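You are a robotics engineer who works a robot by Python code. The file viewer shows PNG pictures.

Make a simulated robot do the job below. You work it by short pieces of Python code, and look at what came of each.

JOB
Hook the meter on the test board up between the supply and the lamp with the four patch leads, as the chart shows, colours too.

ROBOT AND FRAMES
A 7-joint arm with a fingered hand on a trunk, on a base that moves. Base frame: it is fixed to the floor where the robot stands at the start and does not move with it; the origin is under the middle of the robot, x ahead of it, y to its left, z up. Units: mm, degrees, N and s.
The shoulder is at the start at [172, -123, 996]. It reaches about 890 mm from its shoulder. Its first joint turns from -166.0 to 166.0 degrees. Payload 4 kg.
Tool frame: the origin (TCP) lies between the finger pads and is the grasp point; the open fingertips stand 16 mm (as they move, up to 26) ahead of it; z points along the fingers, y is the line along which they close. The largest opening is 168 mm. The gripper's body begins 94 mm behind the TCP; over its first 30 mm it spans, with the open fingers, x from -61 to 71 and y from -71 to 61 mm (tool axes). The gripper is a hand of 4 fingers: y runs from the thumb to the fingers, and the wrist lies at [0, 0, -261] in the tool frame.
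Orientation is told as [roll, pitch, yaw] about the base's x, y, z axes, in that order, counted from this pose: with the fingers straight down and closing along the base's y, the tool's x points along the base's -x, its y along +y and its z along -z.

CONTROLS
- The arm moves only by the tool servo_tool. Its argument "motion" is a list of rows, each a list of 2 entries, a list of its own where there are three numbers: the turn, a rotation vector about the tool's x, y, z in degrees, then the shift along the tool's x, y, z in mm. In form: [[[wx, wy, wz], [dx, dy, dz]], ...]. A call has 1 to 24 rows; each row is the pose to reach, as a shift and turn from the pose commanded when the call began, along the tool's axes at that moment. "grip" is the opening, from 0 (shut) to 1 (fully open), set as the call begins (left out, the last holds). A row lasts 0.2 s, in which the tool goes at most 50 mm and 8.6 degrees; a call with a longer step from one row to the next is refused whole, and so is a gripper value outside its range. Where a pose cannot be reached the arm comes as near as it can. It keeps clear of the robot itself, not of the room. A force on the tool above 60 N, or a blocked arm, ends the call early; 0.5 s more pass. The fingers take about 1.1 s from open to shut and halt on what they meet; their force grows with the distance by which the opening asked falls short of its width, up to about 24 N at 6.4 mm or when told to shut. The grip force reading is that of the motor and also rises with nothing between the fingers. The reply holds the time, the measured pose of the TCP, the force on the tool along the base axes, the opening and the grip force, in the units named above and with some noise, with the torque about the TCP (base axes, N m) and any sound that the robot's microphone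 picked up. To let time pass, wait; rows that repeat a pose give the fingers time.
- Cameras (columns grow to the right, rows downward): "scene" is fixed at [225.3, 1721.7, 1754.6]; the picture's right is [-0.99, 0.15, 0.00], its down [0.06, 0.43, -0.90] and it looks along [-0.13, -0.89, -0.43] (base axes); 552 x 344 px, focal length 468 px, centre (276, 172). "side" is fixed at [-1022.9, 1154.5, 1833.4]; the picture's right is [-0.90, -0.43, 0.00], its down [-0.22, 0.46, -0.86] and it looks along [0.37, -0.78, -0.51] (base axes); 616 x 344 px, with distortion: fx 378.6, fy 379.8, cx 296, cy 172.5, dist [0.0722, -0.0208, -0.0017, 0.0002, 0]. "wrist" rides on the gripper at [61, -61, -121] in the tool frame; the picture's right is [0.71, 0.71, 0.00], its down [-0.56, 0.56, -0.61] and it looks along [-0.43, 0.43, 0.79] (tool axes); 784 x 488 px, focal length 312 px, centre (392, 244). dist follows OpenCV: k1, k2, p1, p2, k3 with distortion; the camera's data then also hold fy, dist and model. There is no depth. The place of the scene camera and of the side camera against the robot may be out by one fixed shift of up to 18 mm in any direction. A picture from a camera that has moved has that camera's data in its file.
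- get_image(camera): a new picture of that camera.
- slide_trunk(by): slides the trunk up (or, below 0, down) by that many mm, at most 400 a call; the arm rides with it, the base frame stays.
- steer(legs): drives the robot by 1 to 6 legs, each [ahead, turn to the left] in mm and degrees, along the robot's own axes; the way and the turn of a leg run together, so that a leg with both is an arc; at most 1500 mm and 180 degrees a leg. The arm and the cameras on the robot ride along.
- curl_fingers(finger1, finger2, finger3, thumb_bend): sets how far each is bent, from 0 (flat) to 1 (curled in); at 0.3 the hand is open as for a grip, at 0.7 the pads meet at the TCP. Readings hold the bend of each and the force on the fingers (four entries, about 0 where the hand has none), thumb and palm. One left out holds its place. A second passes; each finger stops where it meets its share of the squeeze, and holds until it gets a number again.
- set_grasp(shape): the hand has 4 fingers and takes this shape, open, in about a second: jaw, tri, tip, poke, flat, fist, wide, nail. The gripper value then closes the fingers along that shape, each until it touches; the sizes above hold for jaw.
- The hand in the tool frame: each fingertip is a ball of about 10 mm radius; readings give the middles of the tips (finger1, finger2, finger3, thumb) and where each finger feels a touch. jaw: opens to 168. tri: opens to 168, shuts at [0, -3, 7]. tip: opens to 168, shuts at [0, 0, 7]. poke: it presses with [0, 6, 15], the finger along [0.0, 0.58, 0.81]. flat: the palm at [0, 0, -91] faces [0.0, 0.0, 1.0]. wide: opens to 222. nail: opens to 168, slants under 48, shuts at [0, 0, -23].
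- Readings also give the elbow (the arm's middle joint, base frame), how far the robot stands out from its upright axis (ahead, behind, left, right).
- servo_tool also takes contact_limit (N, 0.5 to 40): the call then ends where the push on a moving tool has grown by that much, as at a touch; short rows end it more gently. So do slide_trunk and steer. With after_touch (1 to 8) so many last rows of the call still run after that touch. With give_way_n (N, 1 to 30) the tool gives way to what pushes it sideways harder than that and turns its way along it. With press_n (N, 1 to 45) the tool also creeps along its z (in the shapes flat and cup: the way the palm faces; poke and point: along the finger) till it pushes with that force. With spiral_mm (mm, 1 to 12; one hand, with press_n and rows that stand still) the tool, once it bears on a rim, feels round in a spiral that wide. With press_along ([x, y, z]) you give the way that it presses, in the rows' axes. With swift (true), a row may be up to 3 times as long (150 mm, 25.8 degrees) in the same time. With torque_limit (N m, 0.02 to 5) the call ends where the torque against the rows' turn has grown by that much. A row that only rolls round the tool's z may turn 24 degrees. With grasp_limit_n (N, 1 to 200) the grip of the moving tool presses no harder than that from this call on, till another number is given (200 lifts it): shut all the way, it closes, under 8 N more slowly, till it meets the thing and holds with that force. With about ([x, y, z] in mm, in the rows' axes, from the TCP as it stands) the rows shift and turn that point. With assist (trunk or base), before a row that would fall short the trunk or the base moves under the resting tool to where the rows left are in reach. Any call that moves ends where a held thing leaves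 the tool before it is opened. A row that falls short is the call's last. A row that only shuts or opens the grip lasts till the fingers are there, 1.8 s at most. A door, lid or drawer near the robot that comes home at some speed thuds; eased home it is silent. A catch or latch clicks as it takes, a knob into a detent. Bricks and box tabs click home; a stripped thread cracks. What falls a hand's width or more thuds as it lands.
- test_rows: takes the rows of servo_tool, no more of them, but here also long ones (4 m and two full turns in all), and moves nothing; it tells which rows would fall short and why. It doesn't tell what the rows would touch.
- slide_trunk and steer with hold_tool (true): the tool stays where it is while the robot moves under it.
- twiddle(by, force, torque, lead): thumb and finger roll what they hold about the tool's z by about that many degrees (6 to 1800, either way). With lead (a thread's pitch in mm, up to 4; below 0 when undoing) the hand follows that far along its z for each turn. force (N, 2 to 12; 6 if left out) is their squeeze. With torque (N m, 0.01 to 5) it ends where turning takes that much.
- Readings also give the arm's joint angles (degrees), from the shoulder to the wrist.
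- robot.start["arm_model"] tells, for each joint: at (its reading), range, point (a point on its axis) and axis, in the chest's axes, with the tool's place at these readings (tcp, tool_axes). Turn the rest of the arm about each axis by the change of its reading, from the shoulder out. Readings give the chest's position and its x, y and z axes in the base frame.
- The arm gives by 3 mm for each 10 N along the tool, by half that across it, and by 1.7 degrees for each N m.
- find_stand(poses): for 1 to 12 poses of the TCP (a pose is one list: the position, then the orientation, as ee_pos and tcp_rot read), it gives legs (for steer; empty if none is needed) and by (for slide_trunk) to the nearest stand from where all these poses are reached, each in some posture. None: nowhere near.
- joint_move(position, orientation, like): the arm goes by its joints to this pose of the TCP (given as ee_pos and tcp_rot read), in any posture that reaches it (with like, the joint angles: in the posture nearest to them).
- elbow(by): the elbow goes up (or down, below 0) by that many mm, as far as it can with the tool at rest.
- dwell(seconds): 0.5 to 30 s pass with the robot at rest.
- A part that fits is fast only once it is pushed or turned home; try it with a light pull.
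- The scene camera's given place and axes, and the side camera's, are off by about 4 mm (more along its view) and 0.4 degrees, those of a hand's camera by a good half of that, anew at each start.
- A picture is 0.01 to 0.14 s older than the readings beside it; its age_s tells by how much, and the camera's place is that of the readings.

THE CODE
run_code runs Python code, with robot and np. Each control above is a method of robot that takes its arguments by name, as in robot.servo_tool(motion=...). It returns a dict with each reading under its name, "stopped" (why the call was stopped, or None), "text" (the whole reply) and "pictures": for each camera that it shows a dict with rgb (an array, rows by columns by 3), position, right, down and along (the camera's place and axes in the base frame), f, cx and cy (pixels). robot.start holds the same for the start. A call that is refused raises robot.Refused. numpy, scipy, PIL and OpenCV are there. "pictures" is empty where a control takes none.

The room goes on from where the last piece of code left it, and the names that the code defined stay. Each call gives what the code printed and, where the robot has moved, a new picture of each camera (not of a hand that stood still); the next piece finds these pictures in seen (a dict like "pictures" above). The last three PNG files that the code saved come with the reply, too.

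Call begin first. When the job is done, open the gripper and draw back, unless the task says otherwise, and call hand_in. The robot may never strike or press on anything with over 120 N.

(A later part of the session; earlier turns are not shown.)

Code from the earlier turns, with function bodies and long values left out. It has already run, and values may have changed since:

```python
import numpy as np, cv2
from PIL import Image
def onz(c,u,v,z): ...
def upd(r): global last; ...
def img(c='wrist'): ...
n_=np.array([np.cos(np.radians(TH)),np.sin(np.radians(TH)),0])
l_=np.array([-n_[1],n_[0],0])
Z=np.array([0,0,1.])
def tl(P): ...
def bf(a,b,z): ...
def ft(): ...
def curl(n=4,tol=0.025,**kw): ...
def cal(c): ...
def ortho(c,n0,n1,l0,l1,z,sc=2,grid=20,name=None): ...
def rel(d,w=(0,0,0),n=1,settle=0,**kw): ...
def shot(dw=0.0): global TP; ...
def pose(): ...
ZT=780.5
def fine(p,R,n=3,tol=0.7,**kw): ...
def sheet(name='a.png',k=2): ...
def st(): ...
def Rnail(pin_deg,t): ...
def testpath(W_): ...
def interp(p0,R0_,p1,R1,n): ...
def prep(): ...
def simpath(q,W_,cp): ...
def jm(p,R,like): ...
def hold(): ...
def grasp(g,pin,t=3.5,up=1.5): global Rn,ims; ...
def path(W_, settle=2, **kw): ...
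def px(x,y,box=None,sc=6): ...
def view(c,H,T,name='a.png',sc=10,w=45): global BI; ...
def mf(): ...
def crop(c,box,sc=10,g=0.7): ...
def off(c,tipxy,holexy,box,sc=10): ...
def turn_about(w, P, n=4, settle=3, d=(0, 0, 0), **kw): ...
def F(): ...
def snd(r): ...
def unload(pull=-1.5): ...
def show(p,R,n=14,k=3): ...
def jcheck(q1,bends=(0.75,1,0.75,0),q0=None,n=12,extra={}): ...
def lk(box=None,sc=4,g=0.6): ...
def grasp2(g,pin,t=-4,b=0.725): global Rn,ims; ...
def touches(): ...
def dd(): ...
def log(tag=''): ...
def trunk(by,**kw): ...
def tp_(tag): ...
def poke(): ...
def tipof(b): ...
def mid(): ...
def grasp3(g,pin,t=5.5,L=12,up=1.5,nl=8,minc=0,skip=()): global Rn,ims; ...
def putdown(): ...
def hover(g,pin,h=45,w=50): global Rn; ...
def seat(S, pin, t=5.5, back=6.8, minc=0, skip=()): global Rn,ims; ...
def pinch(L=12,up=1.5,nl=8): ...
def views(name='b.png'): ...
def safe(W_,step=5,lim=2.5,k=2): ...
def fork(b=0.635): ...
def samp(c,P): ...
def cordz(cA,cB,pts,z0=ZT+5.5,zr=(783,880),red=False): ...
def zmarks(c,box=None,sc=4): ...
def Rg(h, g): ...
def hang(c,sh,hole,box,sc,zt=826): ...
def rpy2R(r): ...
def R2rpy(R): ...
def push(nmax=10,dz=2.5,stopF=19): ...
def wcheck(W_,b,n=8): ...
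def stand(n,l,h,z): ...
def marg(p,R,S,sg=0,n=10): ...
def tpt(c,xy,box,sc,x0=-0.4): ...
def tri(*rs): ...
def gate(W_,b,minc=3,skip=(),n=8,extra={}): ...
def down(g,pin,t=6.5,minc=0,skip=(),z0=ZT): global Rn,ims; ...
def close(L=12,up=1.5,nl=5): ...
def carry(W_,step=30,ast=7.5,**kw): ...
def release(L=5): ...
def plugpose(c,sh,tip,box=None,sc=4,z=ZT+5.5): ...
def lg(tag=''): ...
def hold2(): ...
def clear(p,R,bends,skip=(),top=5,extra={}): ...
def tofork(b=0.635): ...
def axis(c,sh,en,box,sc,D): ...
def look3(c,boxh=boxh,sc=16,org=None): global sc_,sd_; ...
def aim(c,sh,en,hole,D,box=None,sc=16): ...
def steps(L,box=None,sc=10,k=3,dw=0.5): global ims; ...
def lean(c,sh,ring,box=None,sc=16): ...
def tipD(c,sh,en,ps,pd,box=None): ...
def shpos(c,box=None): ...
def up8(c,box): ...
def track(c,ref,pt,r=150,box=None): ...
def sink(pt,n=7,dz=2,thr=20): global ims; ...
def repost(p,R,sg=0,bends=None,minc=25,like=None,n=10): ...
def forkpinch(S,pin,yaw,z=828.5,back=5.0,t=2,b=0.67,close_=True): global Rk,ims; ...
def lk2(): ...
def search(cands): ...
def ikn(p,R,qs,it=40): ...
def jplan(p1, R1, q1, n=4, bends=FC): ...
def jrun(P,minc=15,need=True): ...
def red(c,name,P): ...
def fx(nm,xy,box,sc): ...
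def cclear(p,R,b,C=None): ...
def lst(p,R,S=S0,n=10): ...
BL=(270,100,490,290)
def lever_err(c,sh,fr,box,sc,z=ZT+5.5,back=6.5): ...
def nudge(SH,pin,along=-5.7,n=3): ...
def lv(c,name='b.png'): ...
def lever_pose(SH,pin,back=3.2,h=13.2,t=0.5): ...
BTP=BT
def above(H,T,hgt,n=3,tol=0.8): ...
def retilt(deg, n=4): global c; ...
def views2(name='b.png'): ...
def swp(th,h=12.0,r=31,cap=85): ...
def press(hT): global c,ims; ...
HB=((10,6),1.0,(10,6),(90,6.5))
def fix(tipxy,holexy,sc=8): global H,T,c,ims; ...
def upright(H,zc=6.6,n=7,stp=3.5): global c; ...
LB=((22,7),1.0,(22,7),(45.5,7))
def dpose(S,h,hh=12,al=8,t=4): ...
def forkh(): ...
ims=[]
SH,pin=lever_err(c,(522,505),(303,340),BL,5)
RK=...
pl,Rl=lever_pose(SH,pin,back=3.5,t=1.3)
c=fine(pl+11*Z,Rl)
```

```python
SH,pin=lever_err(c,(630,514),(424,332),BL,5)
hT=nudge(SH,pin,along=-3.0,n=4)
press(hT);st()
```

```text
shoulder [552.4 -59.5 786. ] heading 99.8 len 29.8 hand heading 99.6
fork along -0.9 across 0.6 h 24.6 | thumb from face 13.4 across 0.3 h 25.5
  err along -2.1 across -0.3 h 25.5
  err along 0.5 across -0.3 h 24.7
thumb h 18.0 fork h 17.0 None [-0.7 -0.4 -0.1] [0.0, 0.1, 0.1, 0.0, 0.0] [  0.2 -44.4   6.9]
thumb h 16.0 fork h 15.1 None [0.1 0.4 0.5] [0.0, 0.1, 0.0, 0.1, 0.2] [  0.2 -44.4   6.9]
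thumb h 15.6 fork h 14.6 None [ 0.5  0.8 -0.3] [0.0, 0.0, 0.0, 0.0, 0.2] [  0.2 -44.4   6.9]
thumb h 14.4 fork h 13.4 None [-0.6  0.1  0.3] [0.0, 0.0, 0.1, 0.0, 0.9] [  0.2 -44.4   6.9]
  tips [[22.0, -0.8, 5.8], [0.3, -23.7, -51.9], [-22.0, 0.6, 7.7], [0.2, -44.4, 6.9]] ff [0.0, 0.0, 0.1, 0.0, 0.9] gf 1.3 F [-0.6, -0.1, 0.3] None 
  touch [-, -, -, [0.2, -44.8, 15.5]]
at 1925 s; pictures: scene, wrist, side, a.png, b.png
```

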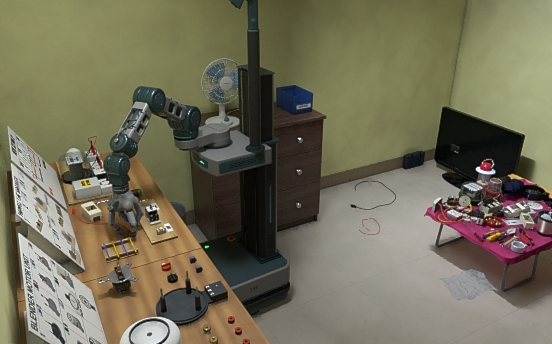

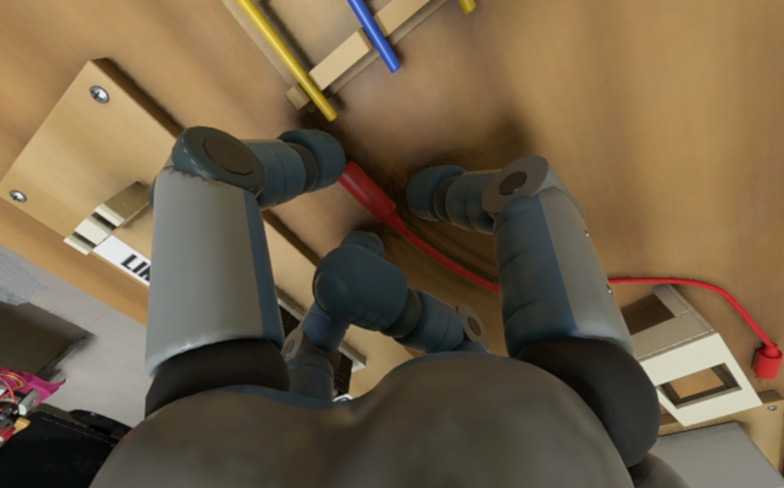

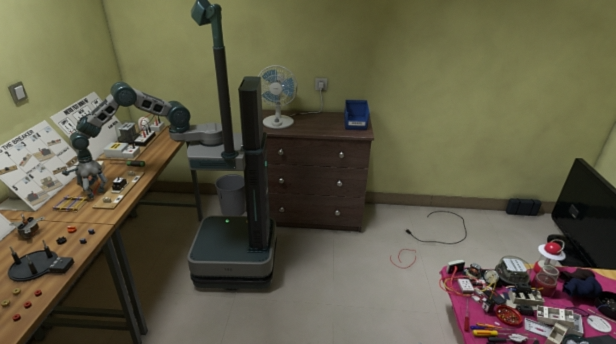

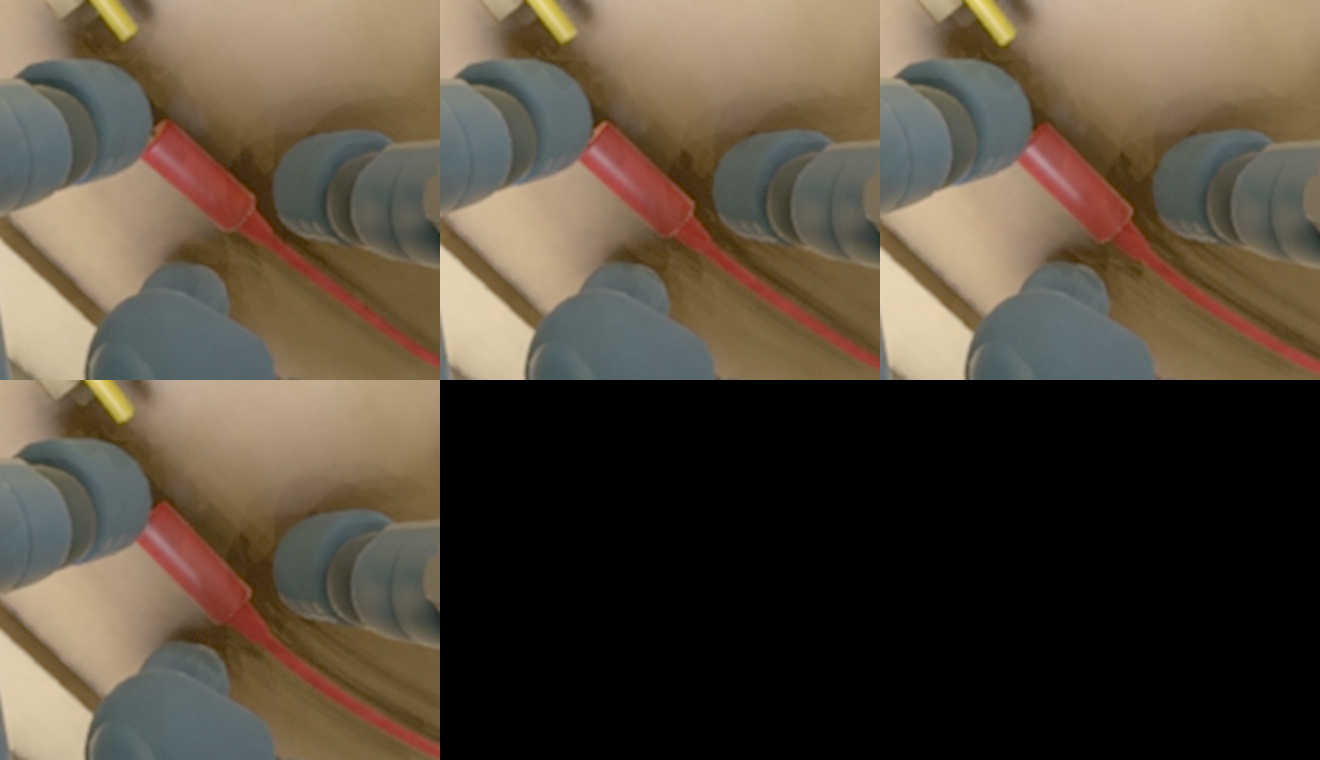

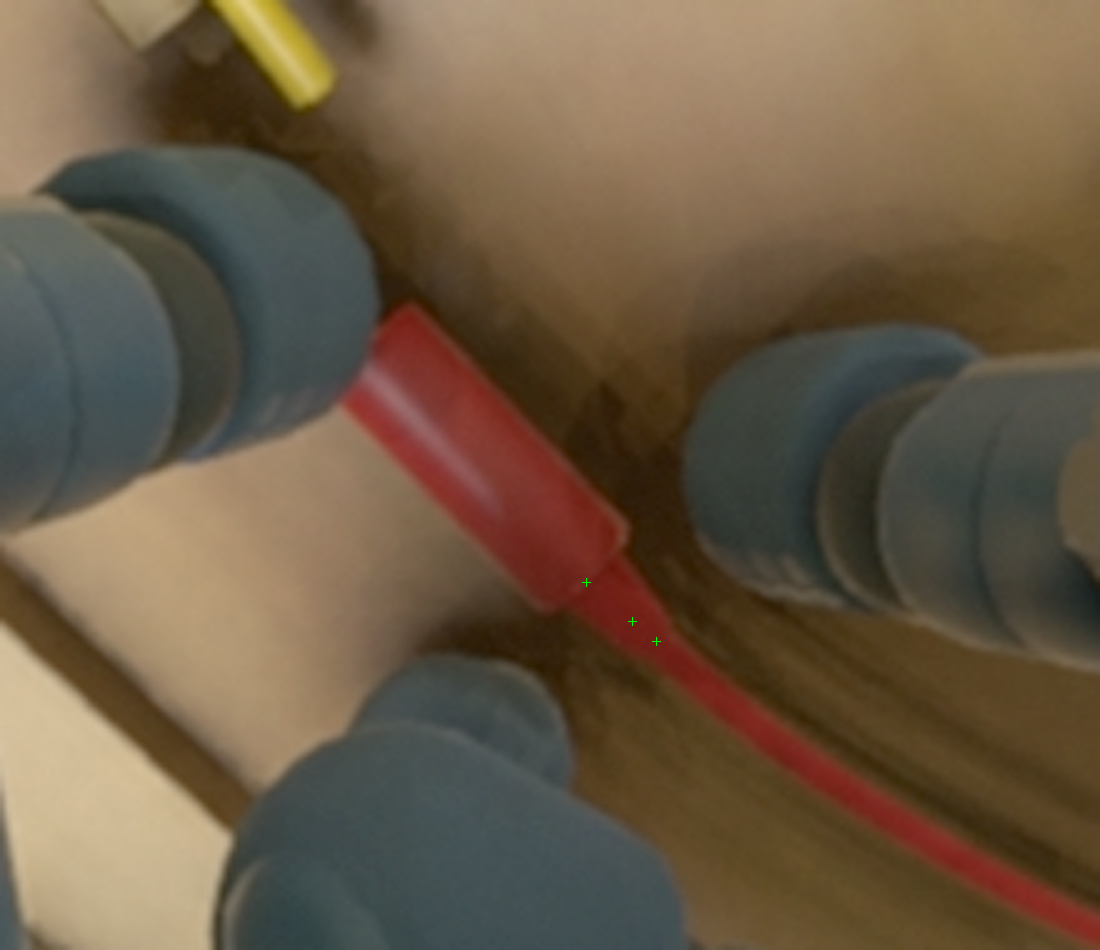

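```python
ims=[]
for b in (0.67,0.695,0.72):
    upd(robot.curl_fingers(finger1=b,finger3=b));st()
ims.append(crop(shot(),BL,3))
if hold()>3:
    r=rel(12*Z,n=3,settle=1);st();ims.append(crop(shot(),BL,3))
    r=rel(25*Z-8*l_+4*n_,n=4,settle=1);st();ims.append(crop(shot(),BL,3))
sheet()
```

```text
tips [[15.9, 0.2, 5.8], [0.3, -23.7, -51.9], [-15.7, 0.4, 7.7], [0.2, -44.4, 6.9]] ff [0.0, 0.0, 0.0, 0.0, 0.6] gf 0.5 F [-0.1, -0.4, 0.9] [0.05, 0.26, 0.71] 
  touch [-, -, -, [-0.4, -45.2, 14.9]]
  tips [[12.5, 0.4, 7.5], [0.3, -23.7, -51.9], [-12.4, 0.3, 7.2], [0.6, -46.3, 7.9]] ff [0.4, 0.0, 0.3, 0.1, 0.5] gf 1.1 F [0.1, -0.4, 0.6] [0.12, 0.1, 0.95] 
  touch [[3.8, -3.9, 8.5], -, [-3.6, -1.9, 6.9], [0.9, -49.0, 18.3]]
  tips [[9.2, 0.4, 6.9], [0.3, -23.7, -51.9], [-9.8, 0.1, 7.0], [-0.6, -44.4, 7.0]] ff [6.6, 0.0, 6.5, 0.0, 0.7] gf 6.6 F [-0.3, 0.1, 1.3] [0.11, 0.25, 0.45] 
  touch [[3.1, -0.9, 8.3], -, [-2.7, -1.1, 7.9], [0.0, -44.3, 15.2]]
  tips [[10.9, 0.6, 5.5], [0.3, -23.7, -51.9], [-10.8, -0.3, 5.7], [-0.6, -44.4, 7.0]] ff [6.8, 0.0, 6.6, 0.1, 0.1] gf 6.7 F [0.4, -0.3, 0.6] None 
  touch [[2.4, -1.6, 8.4], -, [-3.0, -1.1, 7.6], -]
  tips [[10.9, 0.6, 5.5], [0.3, -23.7, -51.9], [-10.8, -0.3, 5.7], [-0.6, -44.4, 7.0]] ff [6.8, 0.0, 6.8, 0.1, 0.1] gf 6.7 F [-1.2, 1.1, -0.1] None 
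  touch [[2.9, -0.7, 7.4], -, [-3.3, -0.4, 7.8], -]
at 1930 s; pictures: scene, wrist, side, a.png
```

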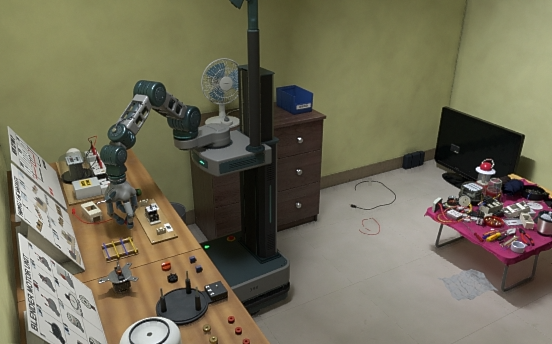

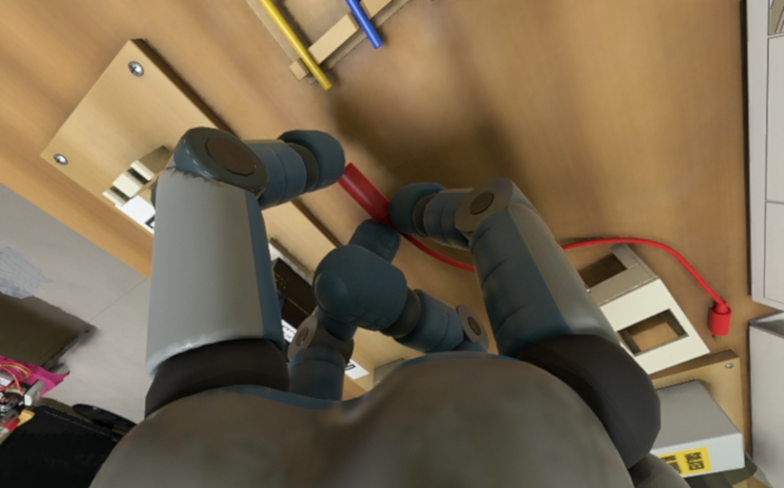

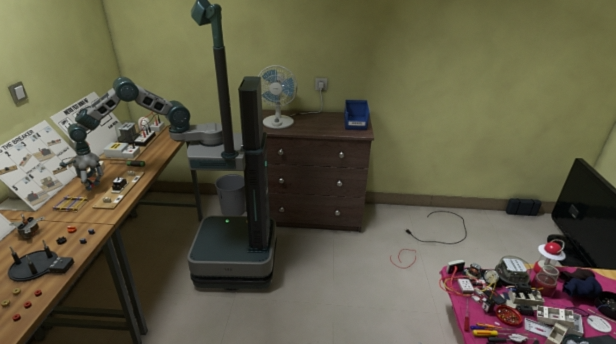

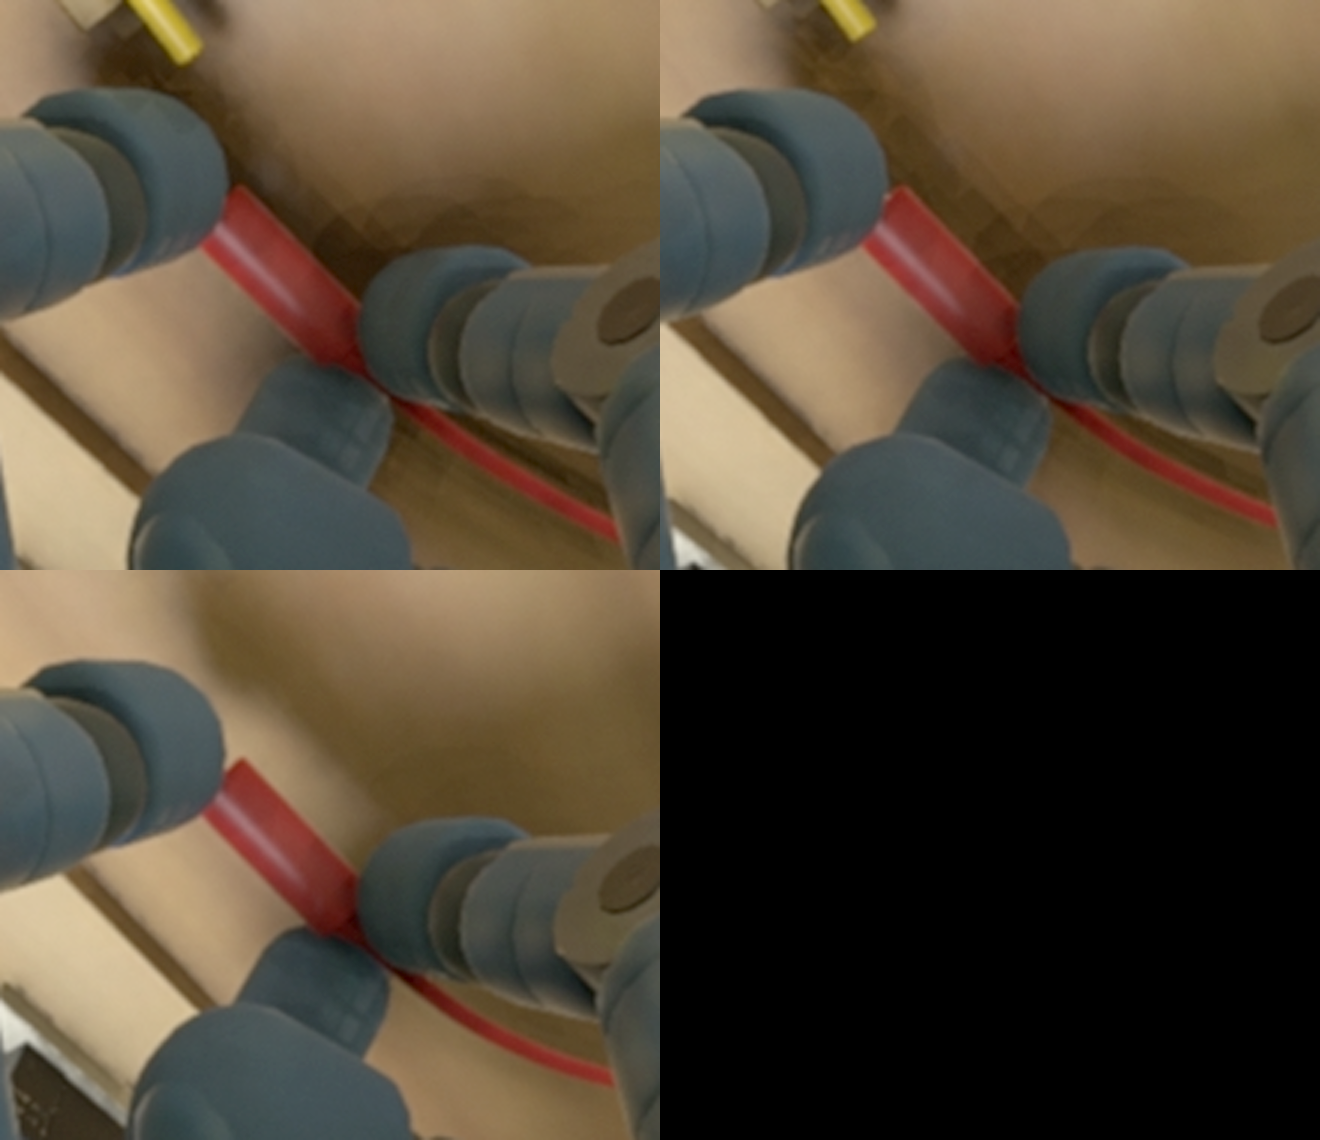

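```python
p,R=pose();c=path([(bf(590,-85,885),R)],step=10);st()
ims=[crop(c,BL,3)]
upd(robot.curl_fingers(thumb_bend=0.58));st();ims.append(crop(shot(),BL,3))
curl(thumb_bend=0.32);curl(thumb_bend=0.32);st()
c=shot();ims.append(crop(c,BL,3));sheet(k=3);Image.fromarray(crop(c,BTP,8)).save('c.png');views2()
```

```text
at [589.17 -84.34 885.41] err [-0.83  0.66  0.41] 0.1 q [-13. -17.  43.  78.  -2.  58. 116.] hold 6.7 chest 1096.9
  tips [[10.9, 0.6, 5.5], [0.3, -23.7, -51.9], [-10.8, -0.3, 5.7], [-0.6, -44.4, 7.0]] ff [6.8, 0.0, 6.7, 0.1, 0.1] gf 7.1 F [-0.2, 0.3, 0.8] [-0.33, -0.04, 0.36] 
  touch [[4.1, -1.7, 8.3], -, [-2.5, -0.5, 8.0], -]
  tips [[10.9, 0.6, 5.5], [0.3, -23.7, -51.9], [-10.8, -0.3, 5.7], [0.3, -35.6, 7.4]] ff [6.8, 0.1, 6.6, 0.0, 0.2] gf 6.6 F [-0.1, 0.5, 0.1] [-0.22, -0.01, 0.12] 
  touch [[2.9, 0.4, 8.4], -, [-3.3, -0.1, 7.4], -]
fingers gap 74.5 bend [0.7, 1.0, 0.7, 0.32] tips [[10.9, 0.6, 5.5], [0.3, -23.7, -51.9], [-10.8, -0.3, 5.7], [0.0, -88.9, 7.2]] gf 6.8 [6.9, 0.0, 6.7, 0.0, 0.0, 0.0]
fingers gap 74.5 bend [0.7, 1.0, 0.7, 0.32] tips [[10.9, 0.6, 5.5], [0.3, -23.7, -51.9], [-10.8, -0.3, 5.7], [0.0, -88.9, 7.2]] gf 7.0 [6.9, 0.1, 6.8, 0.0, 0.1, 0.0]
  tips [[10.9, 0.6, 5.5], [0.3, -23.7, -51.9], [-10.8, -0.3, 5.7], [0.0, -88.9, 7.2]] ff [6.9, 0.1, 6.8, 0.0, 0.1] gf 7.0 F [1.1, 0.6, 0.0] [0.01, -0.14, -0.37] 
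  touch [[3.1, -0.7, 8.4], -, [-3.2, -1.4, 8.0], -]
at 1935 s; pictures: scene, wrist, side, a.png, c.png, b.png
```

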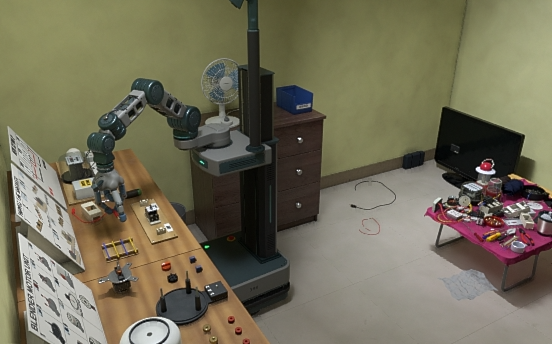

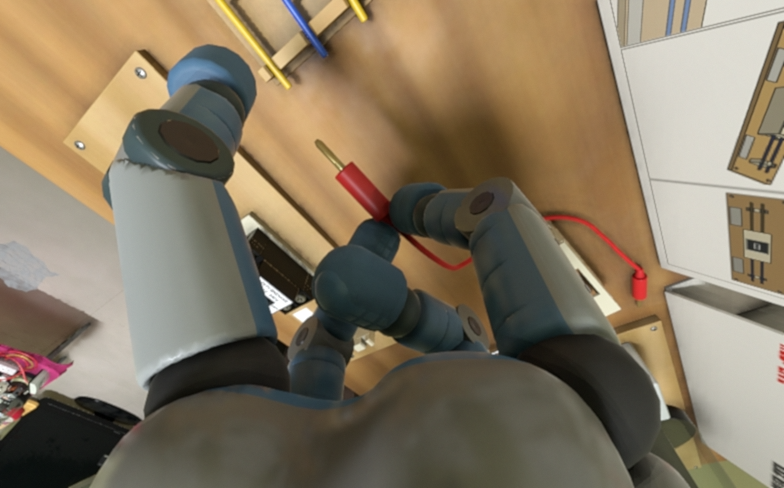

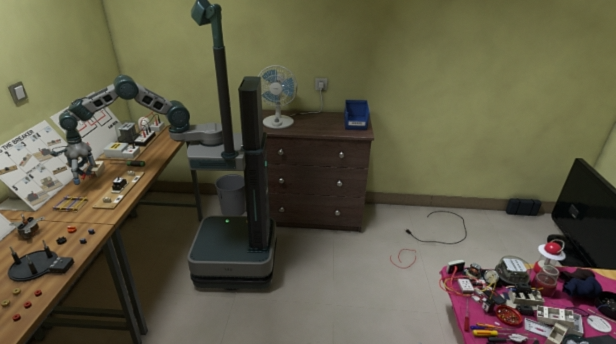

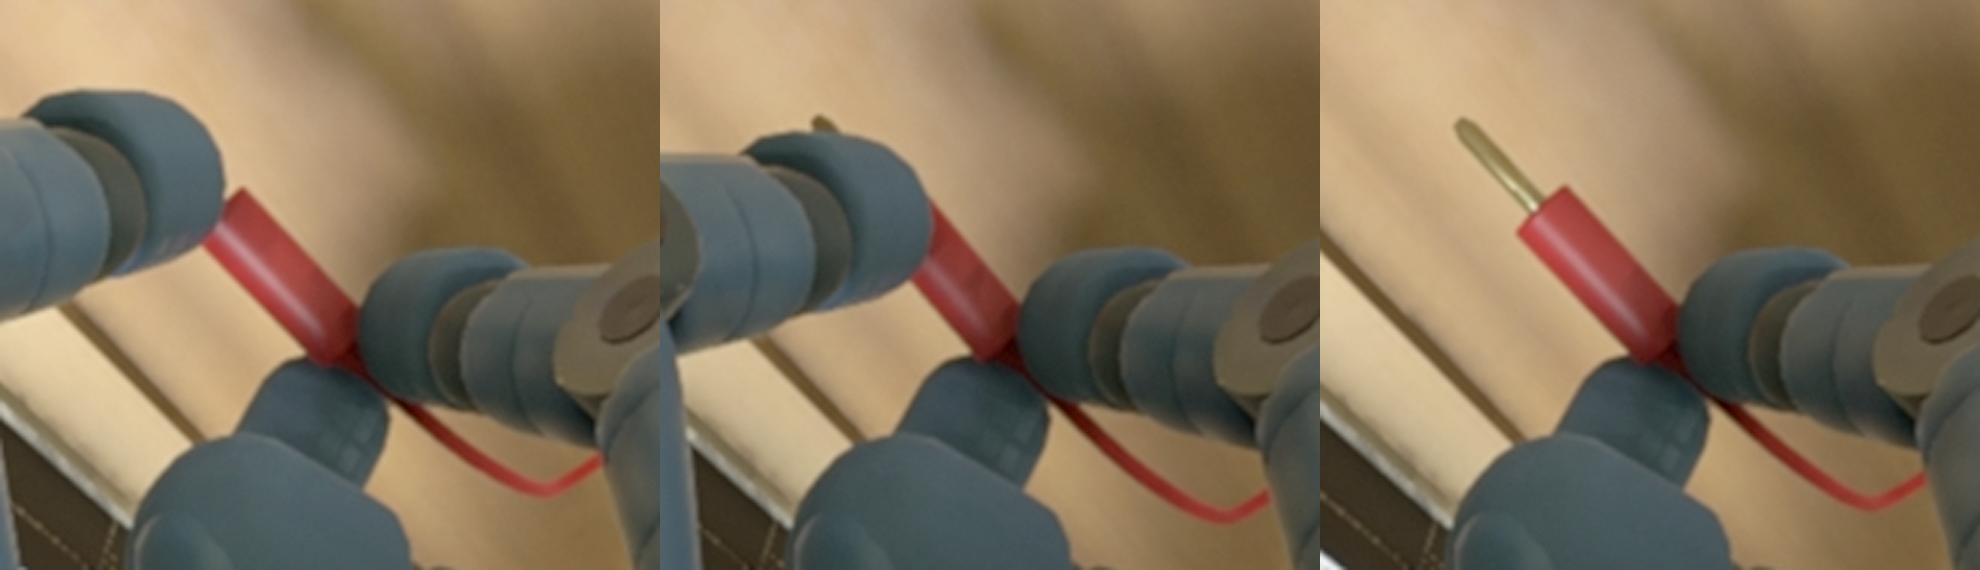

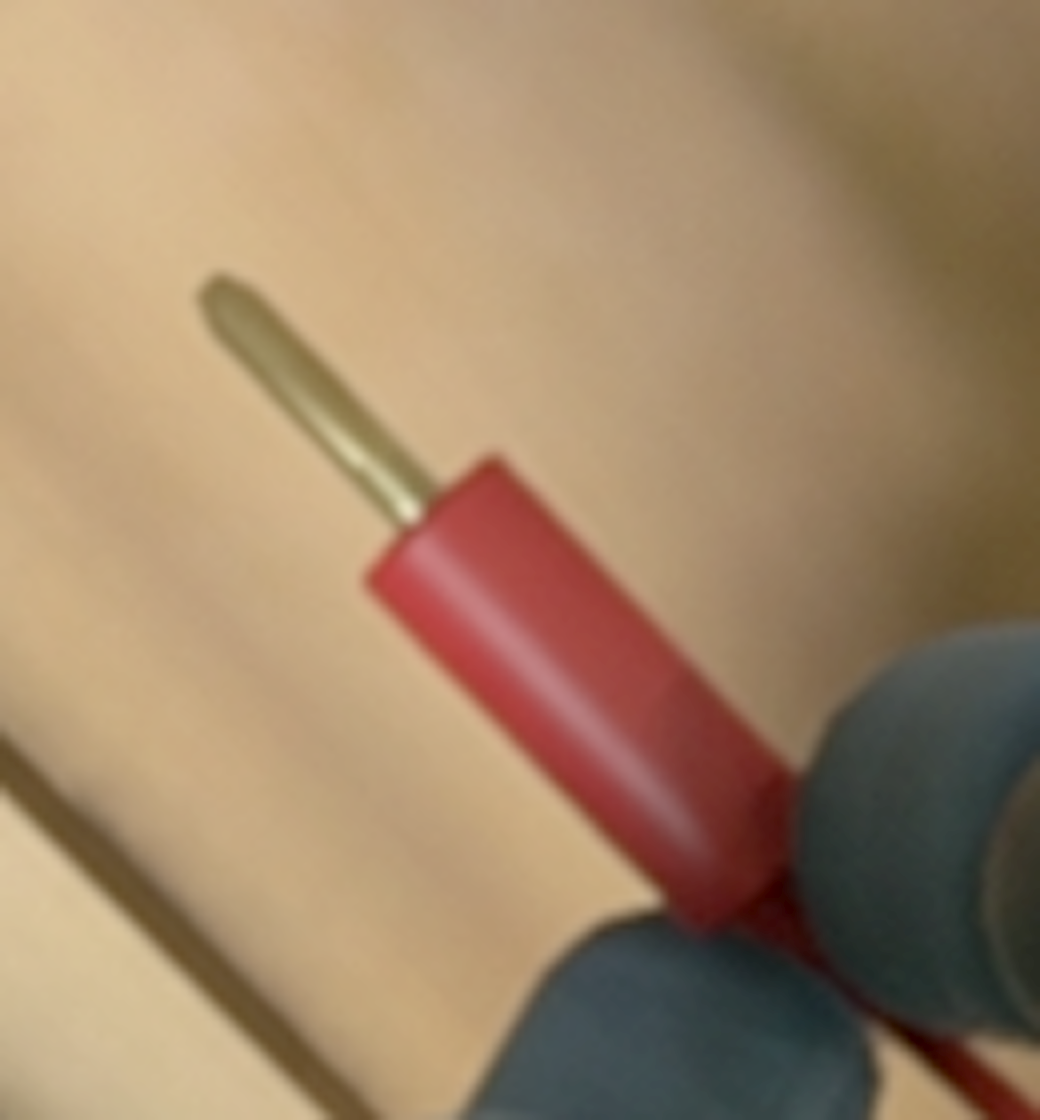

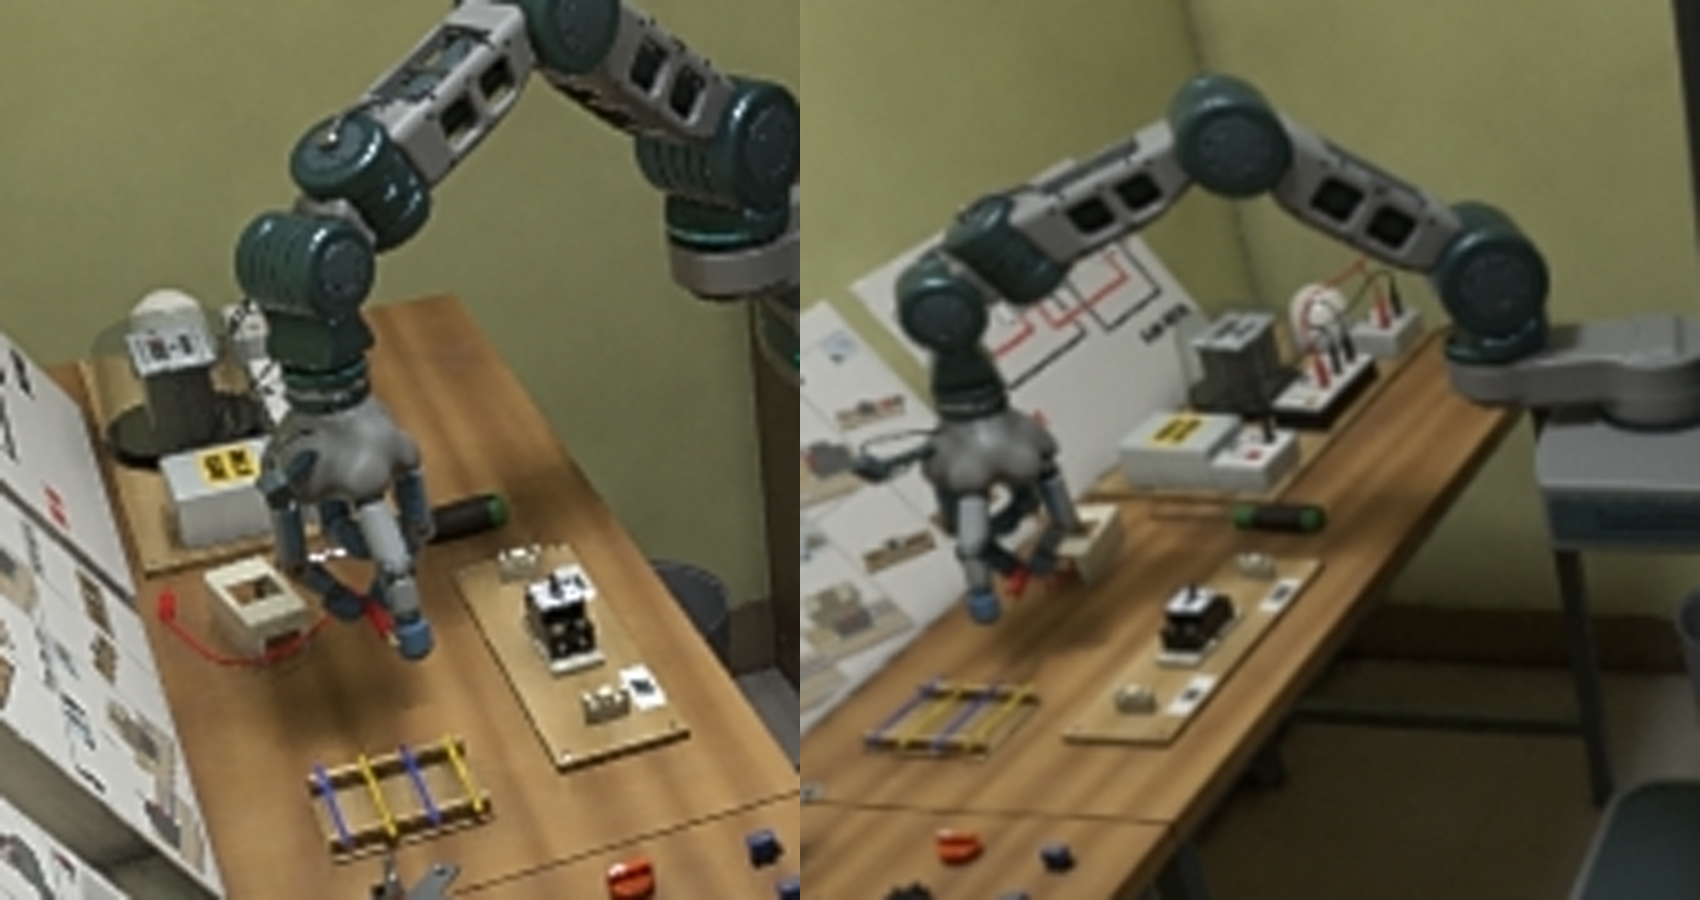

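```python
T=tpt(c,(212,284),BTP,8,-0.5);print(T)
def fk(n,l,z,h,t):
    R=Rnail(h,t);return bf(n,l,z)-R@np.array([0,0,6.5]),R
W=[fk(620,-130,930,-65,-5),fk(645,-185,1000,-50,-12),fk(660,-240,1070,-35,-20),fk(665,-285,1130,-25,-25),fk(665,-295,1200,-25,-28)]
gate(W,HB,10)
ims=[]
for w in W[:3]:
    c=path([w],step=12);ims.append(cv2.resize(np.ascontiguousarray(img('scene')['rgb'][140:250,45:145]),None,fx=6,fy=6,interpolation=cv2.INTER_CUBIC))
sheet(k=3);views2()
```

```text
[ -0.5  -52.73  21.99]
(76.0, 'rack', 'f4tip') (124.7, 'cover', 'f3tip') (171.8, 'chart', 'f1tip') (195.4, 'chart', 'f1tip') (273.2, 'cover', 'f4tip') every row is in reach
at [ 619.97 -129.83  936.01] err [ 0.21 -0.34 -0.47] 0.2 q [-11. -19.  41.  71.  13.  68.  86.] hold 6.8 chest 1096.9
at [ 644.98 -184.68 1009.16] err [ 0.85 -0.72  2.8 ] 0.5 q [-14. -16.  37.  65.  41.  72.  42.] hold 6.7 chest 1096.9
at [ 657.1  -238.05 1074.79] err [-1.08  0.67 -1.31] 0.6 q [-16. -12.  28.  68.  53.  67.  13.] hold 6.5 chest 1096.9
at 1942 s; pictures: scene, wrist, side, a.png, b.png
```

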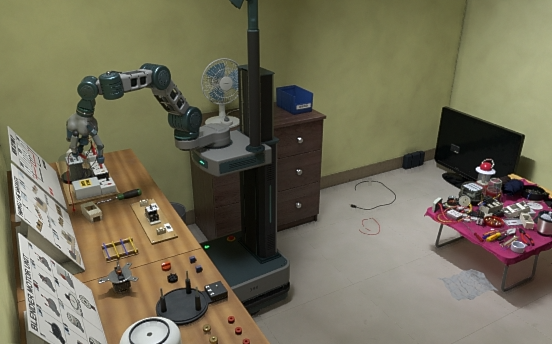

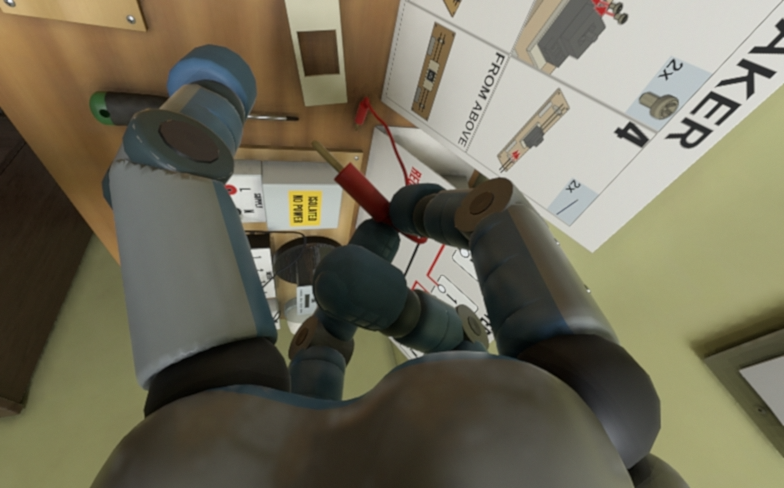

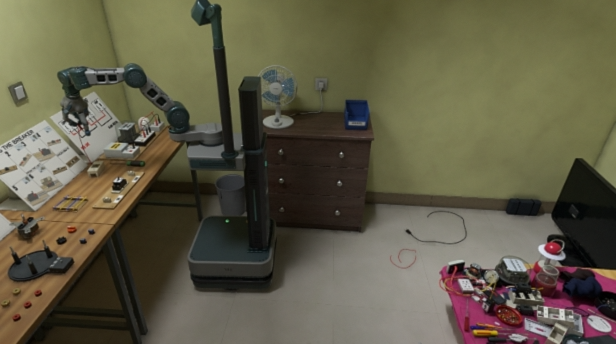

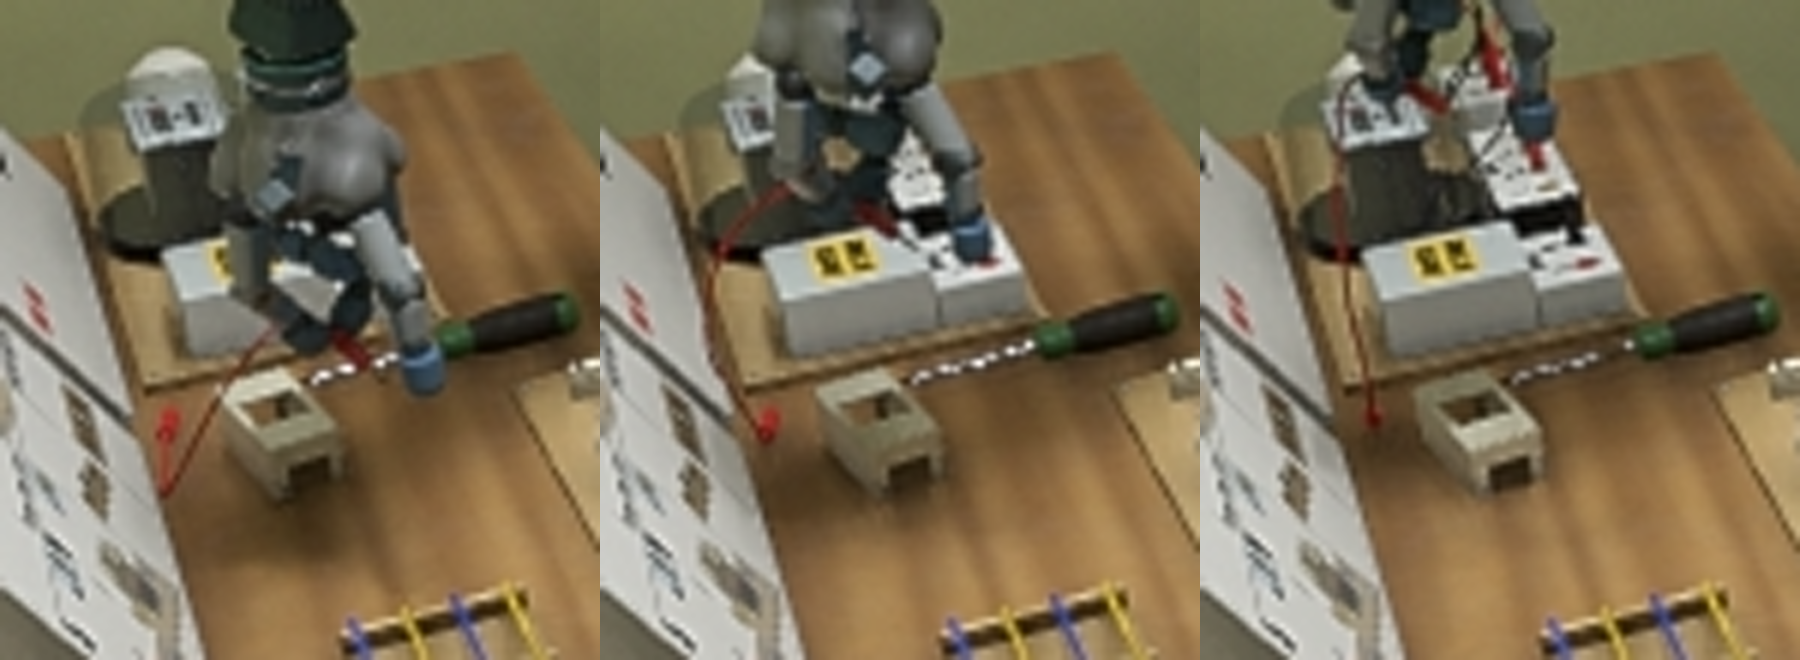

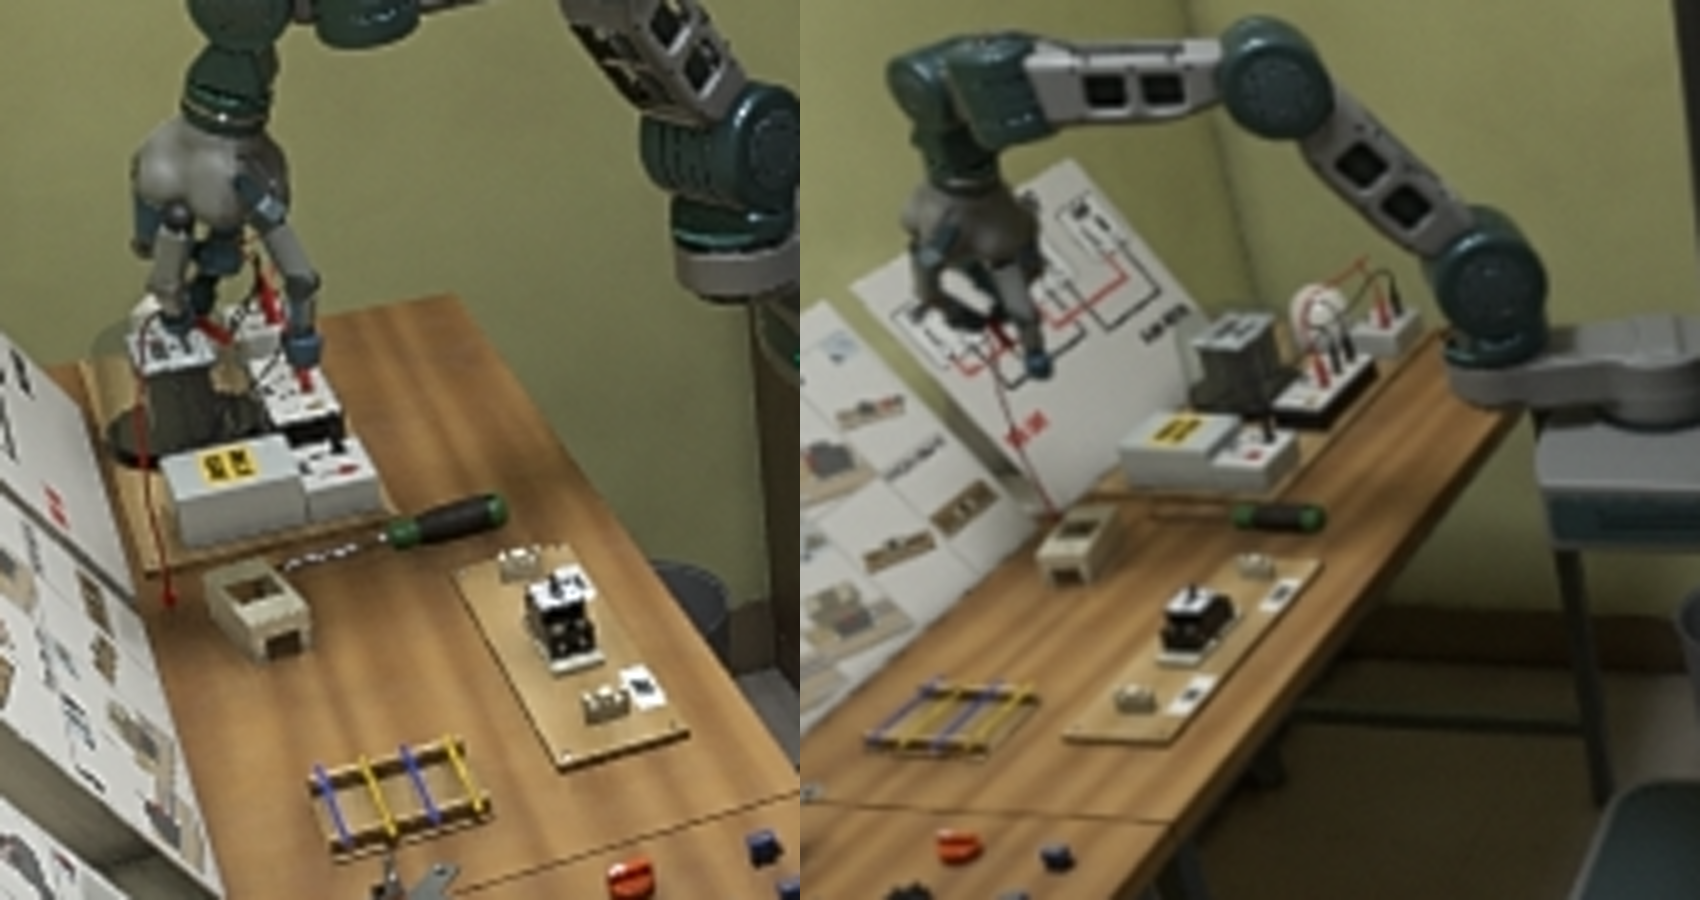

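```python
ims=[]
for w in W[3:]:
    c=path([w],step=8);upd(robot.dwell(seconds=1.5));ims.append(cv2.resize(np.ascontiguousarray(img('scene')['rgb'][110:250,45:145]),None,fx=6,fy=6,interpolation=cv2.INTER_CUBIC));st()
sheet(k=2);views2()
```

```text
at [ 662.78 -284.64 1134.99] err [ 0.27 -0.8  -0.9 ] 0.2 q [-13. -11.  19.  71.  52.  65.  -0.] hold 6.5 chest 1096.9
  tips [[10.9, 0.6, 5.5], [0.3, -23.7, -51.9], [-10.8, -0.3, 5.7], [0.0, -88.9, 7.2]] ff [6.7, 0.0, 6.6, 0.0, 0.0] gf 6.4 F [-0.6, -0.5, 0.3] [-0.05, 0.06, -0.36] 
  touch [[2.5, 0.1, 8.2], -, [-2.9, -1.0, 7.5], -]
STOP None w 5: the arm can't take that pose from this posture; short by 8.0 mm and 0.0 degrees)
joints allow a turn about the tool's z of: [200.0, -150.0]
trunk travel left (down, up): [-579.0, 11.0]
robot x, y, heading: [121.1, -373.7, 23.5]
stands out: [716.0, 257.0, 267.0, 267.0]
chest position: [123.4, -375.8, 1095.6]
chest axes: [[0.9171, 0.3987, 0.0001], [-0.3987, 0.9171, 0.0001], [0.0, -0.0002, 1.0]]
at [ 662.66 -288.68 1165.15] err [  0.43   5.03 -40.59] 1.8 q [-24.   4.  25.  54.  69.  70. -23.] hold 6.7 chest 1095.6
  tips [[10.9, 0.6, 5.5], [0.3, -23.7, -51.9], [-10.8, -0.3, 5.7], [0.0, -88.9, 7.2]] ff [6.8, 0.0, 6.6, 0.0, 0.0] gf 6.9 F [-0.8, 0.0, -0.4] [-0.04, -0.03, -0.32] 
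  touch [[3.1, -1.1, 7.6], -, [-2.9, -1.0, 8.0], -]
at 1951 s; pictures: scene, wrist, side, a.png, b.png
```

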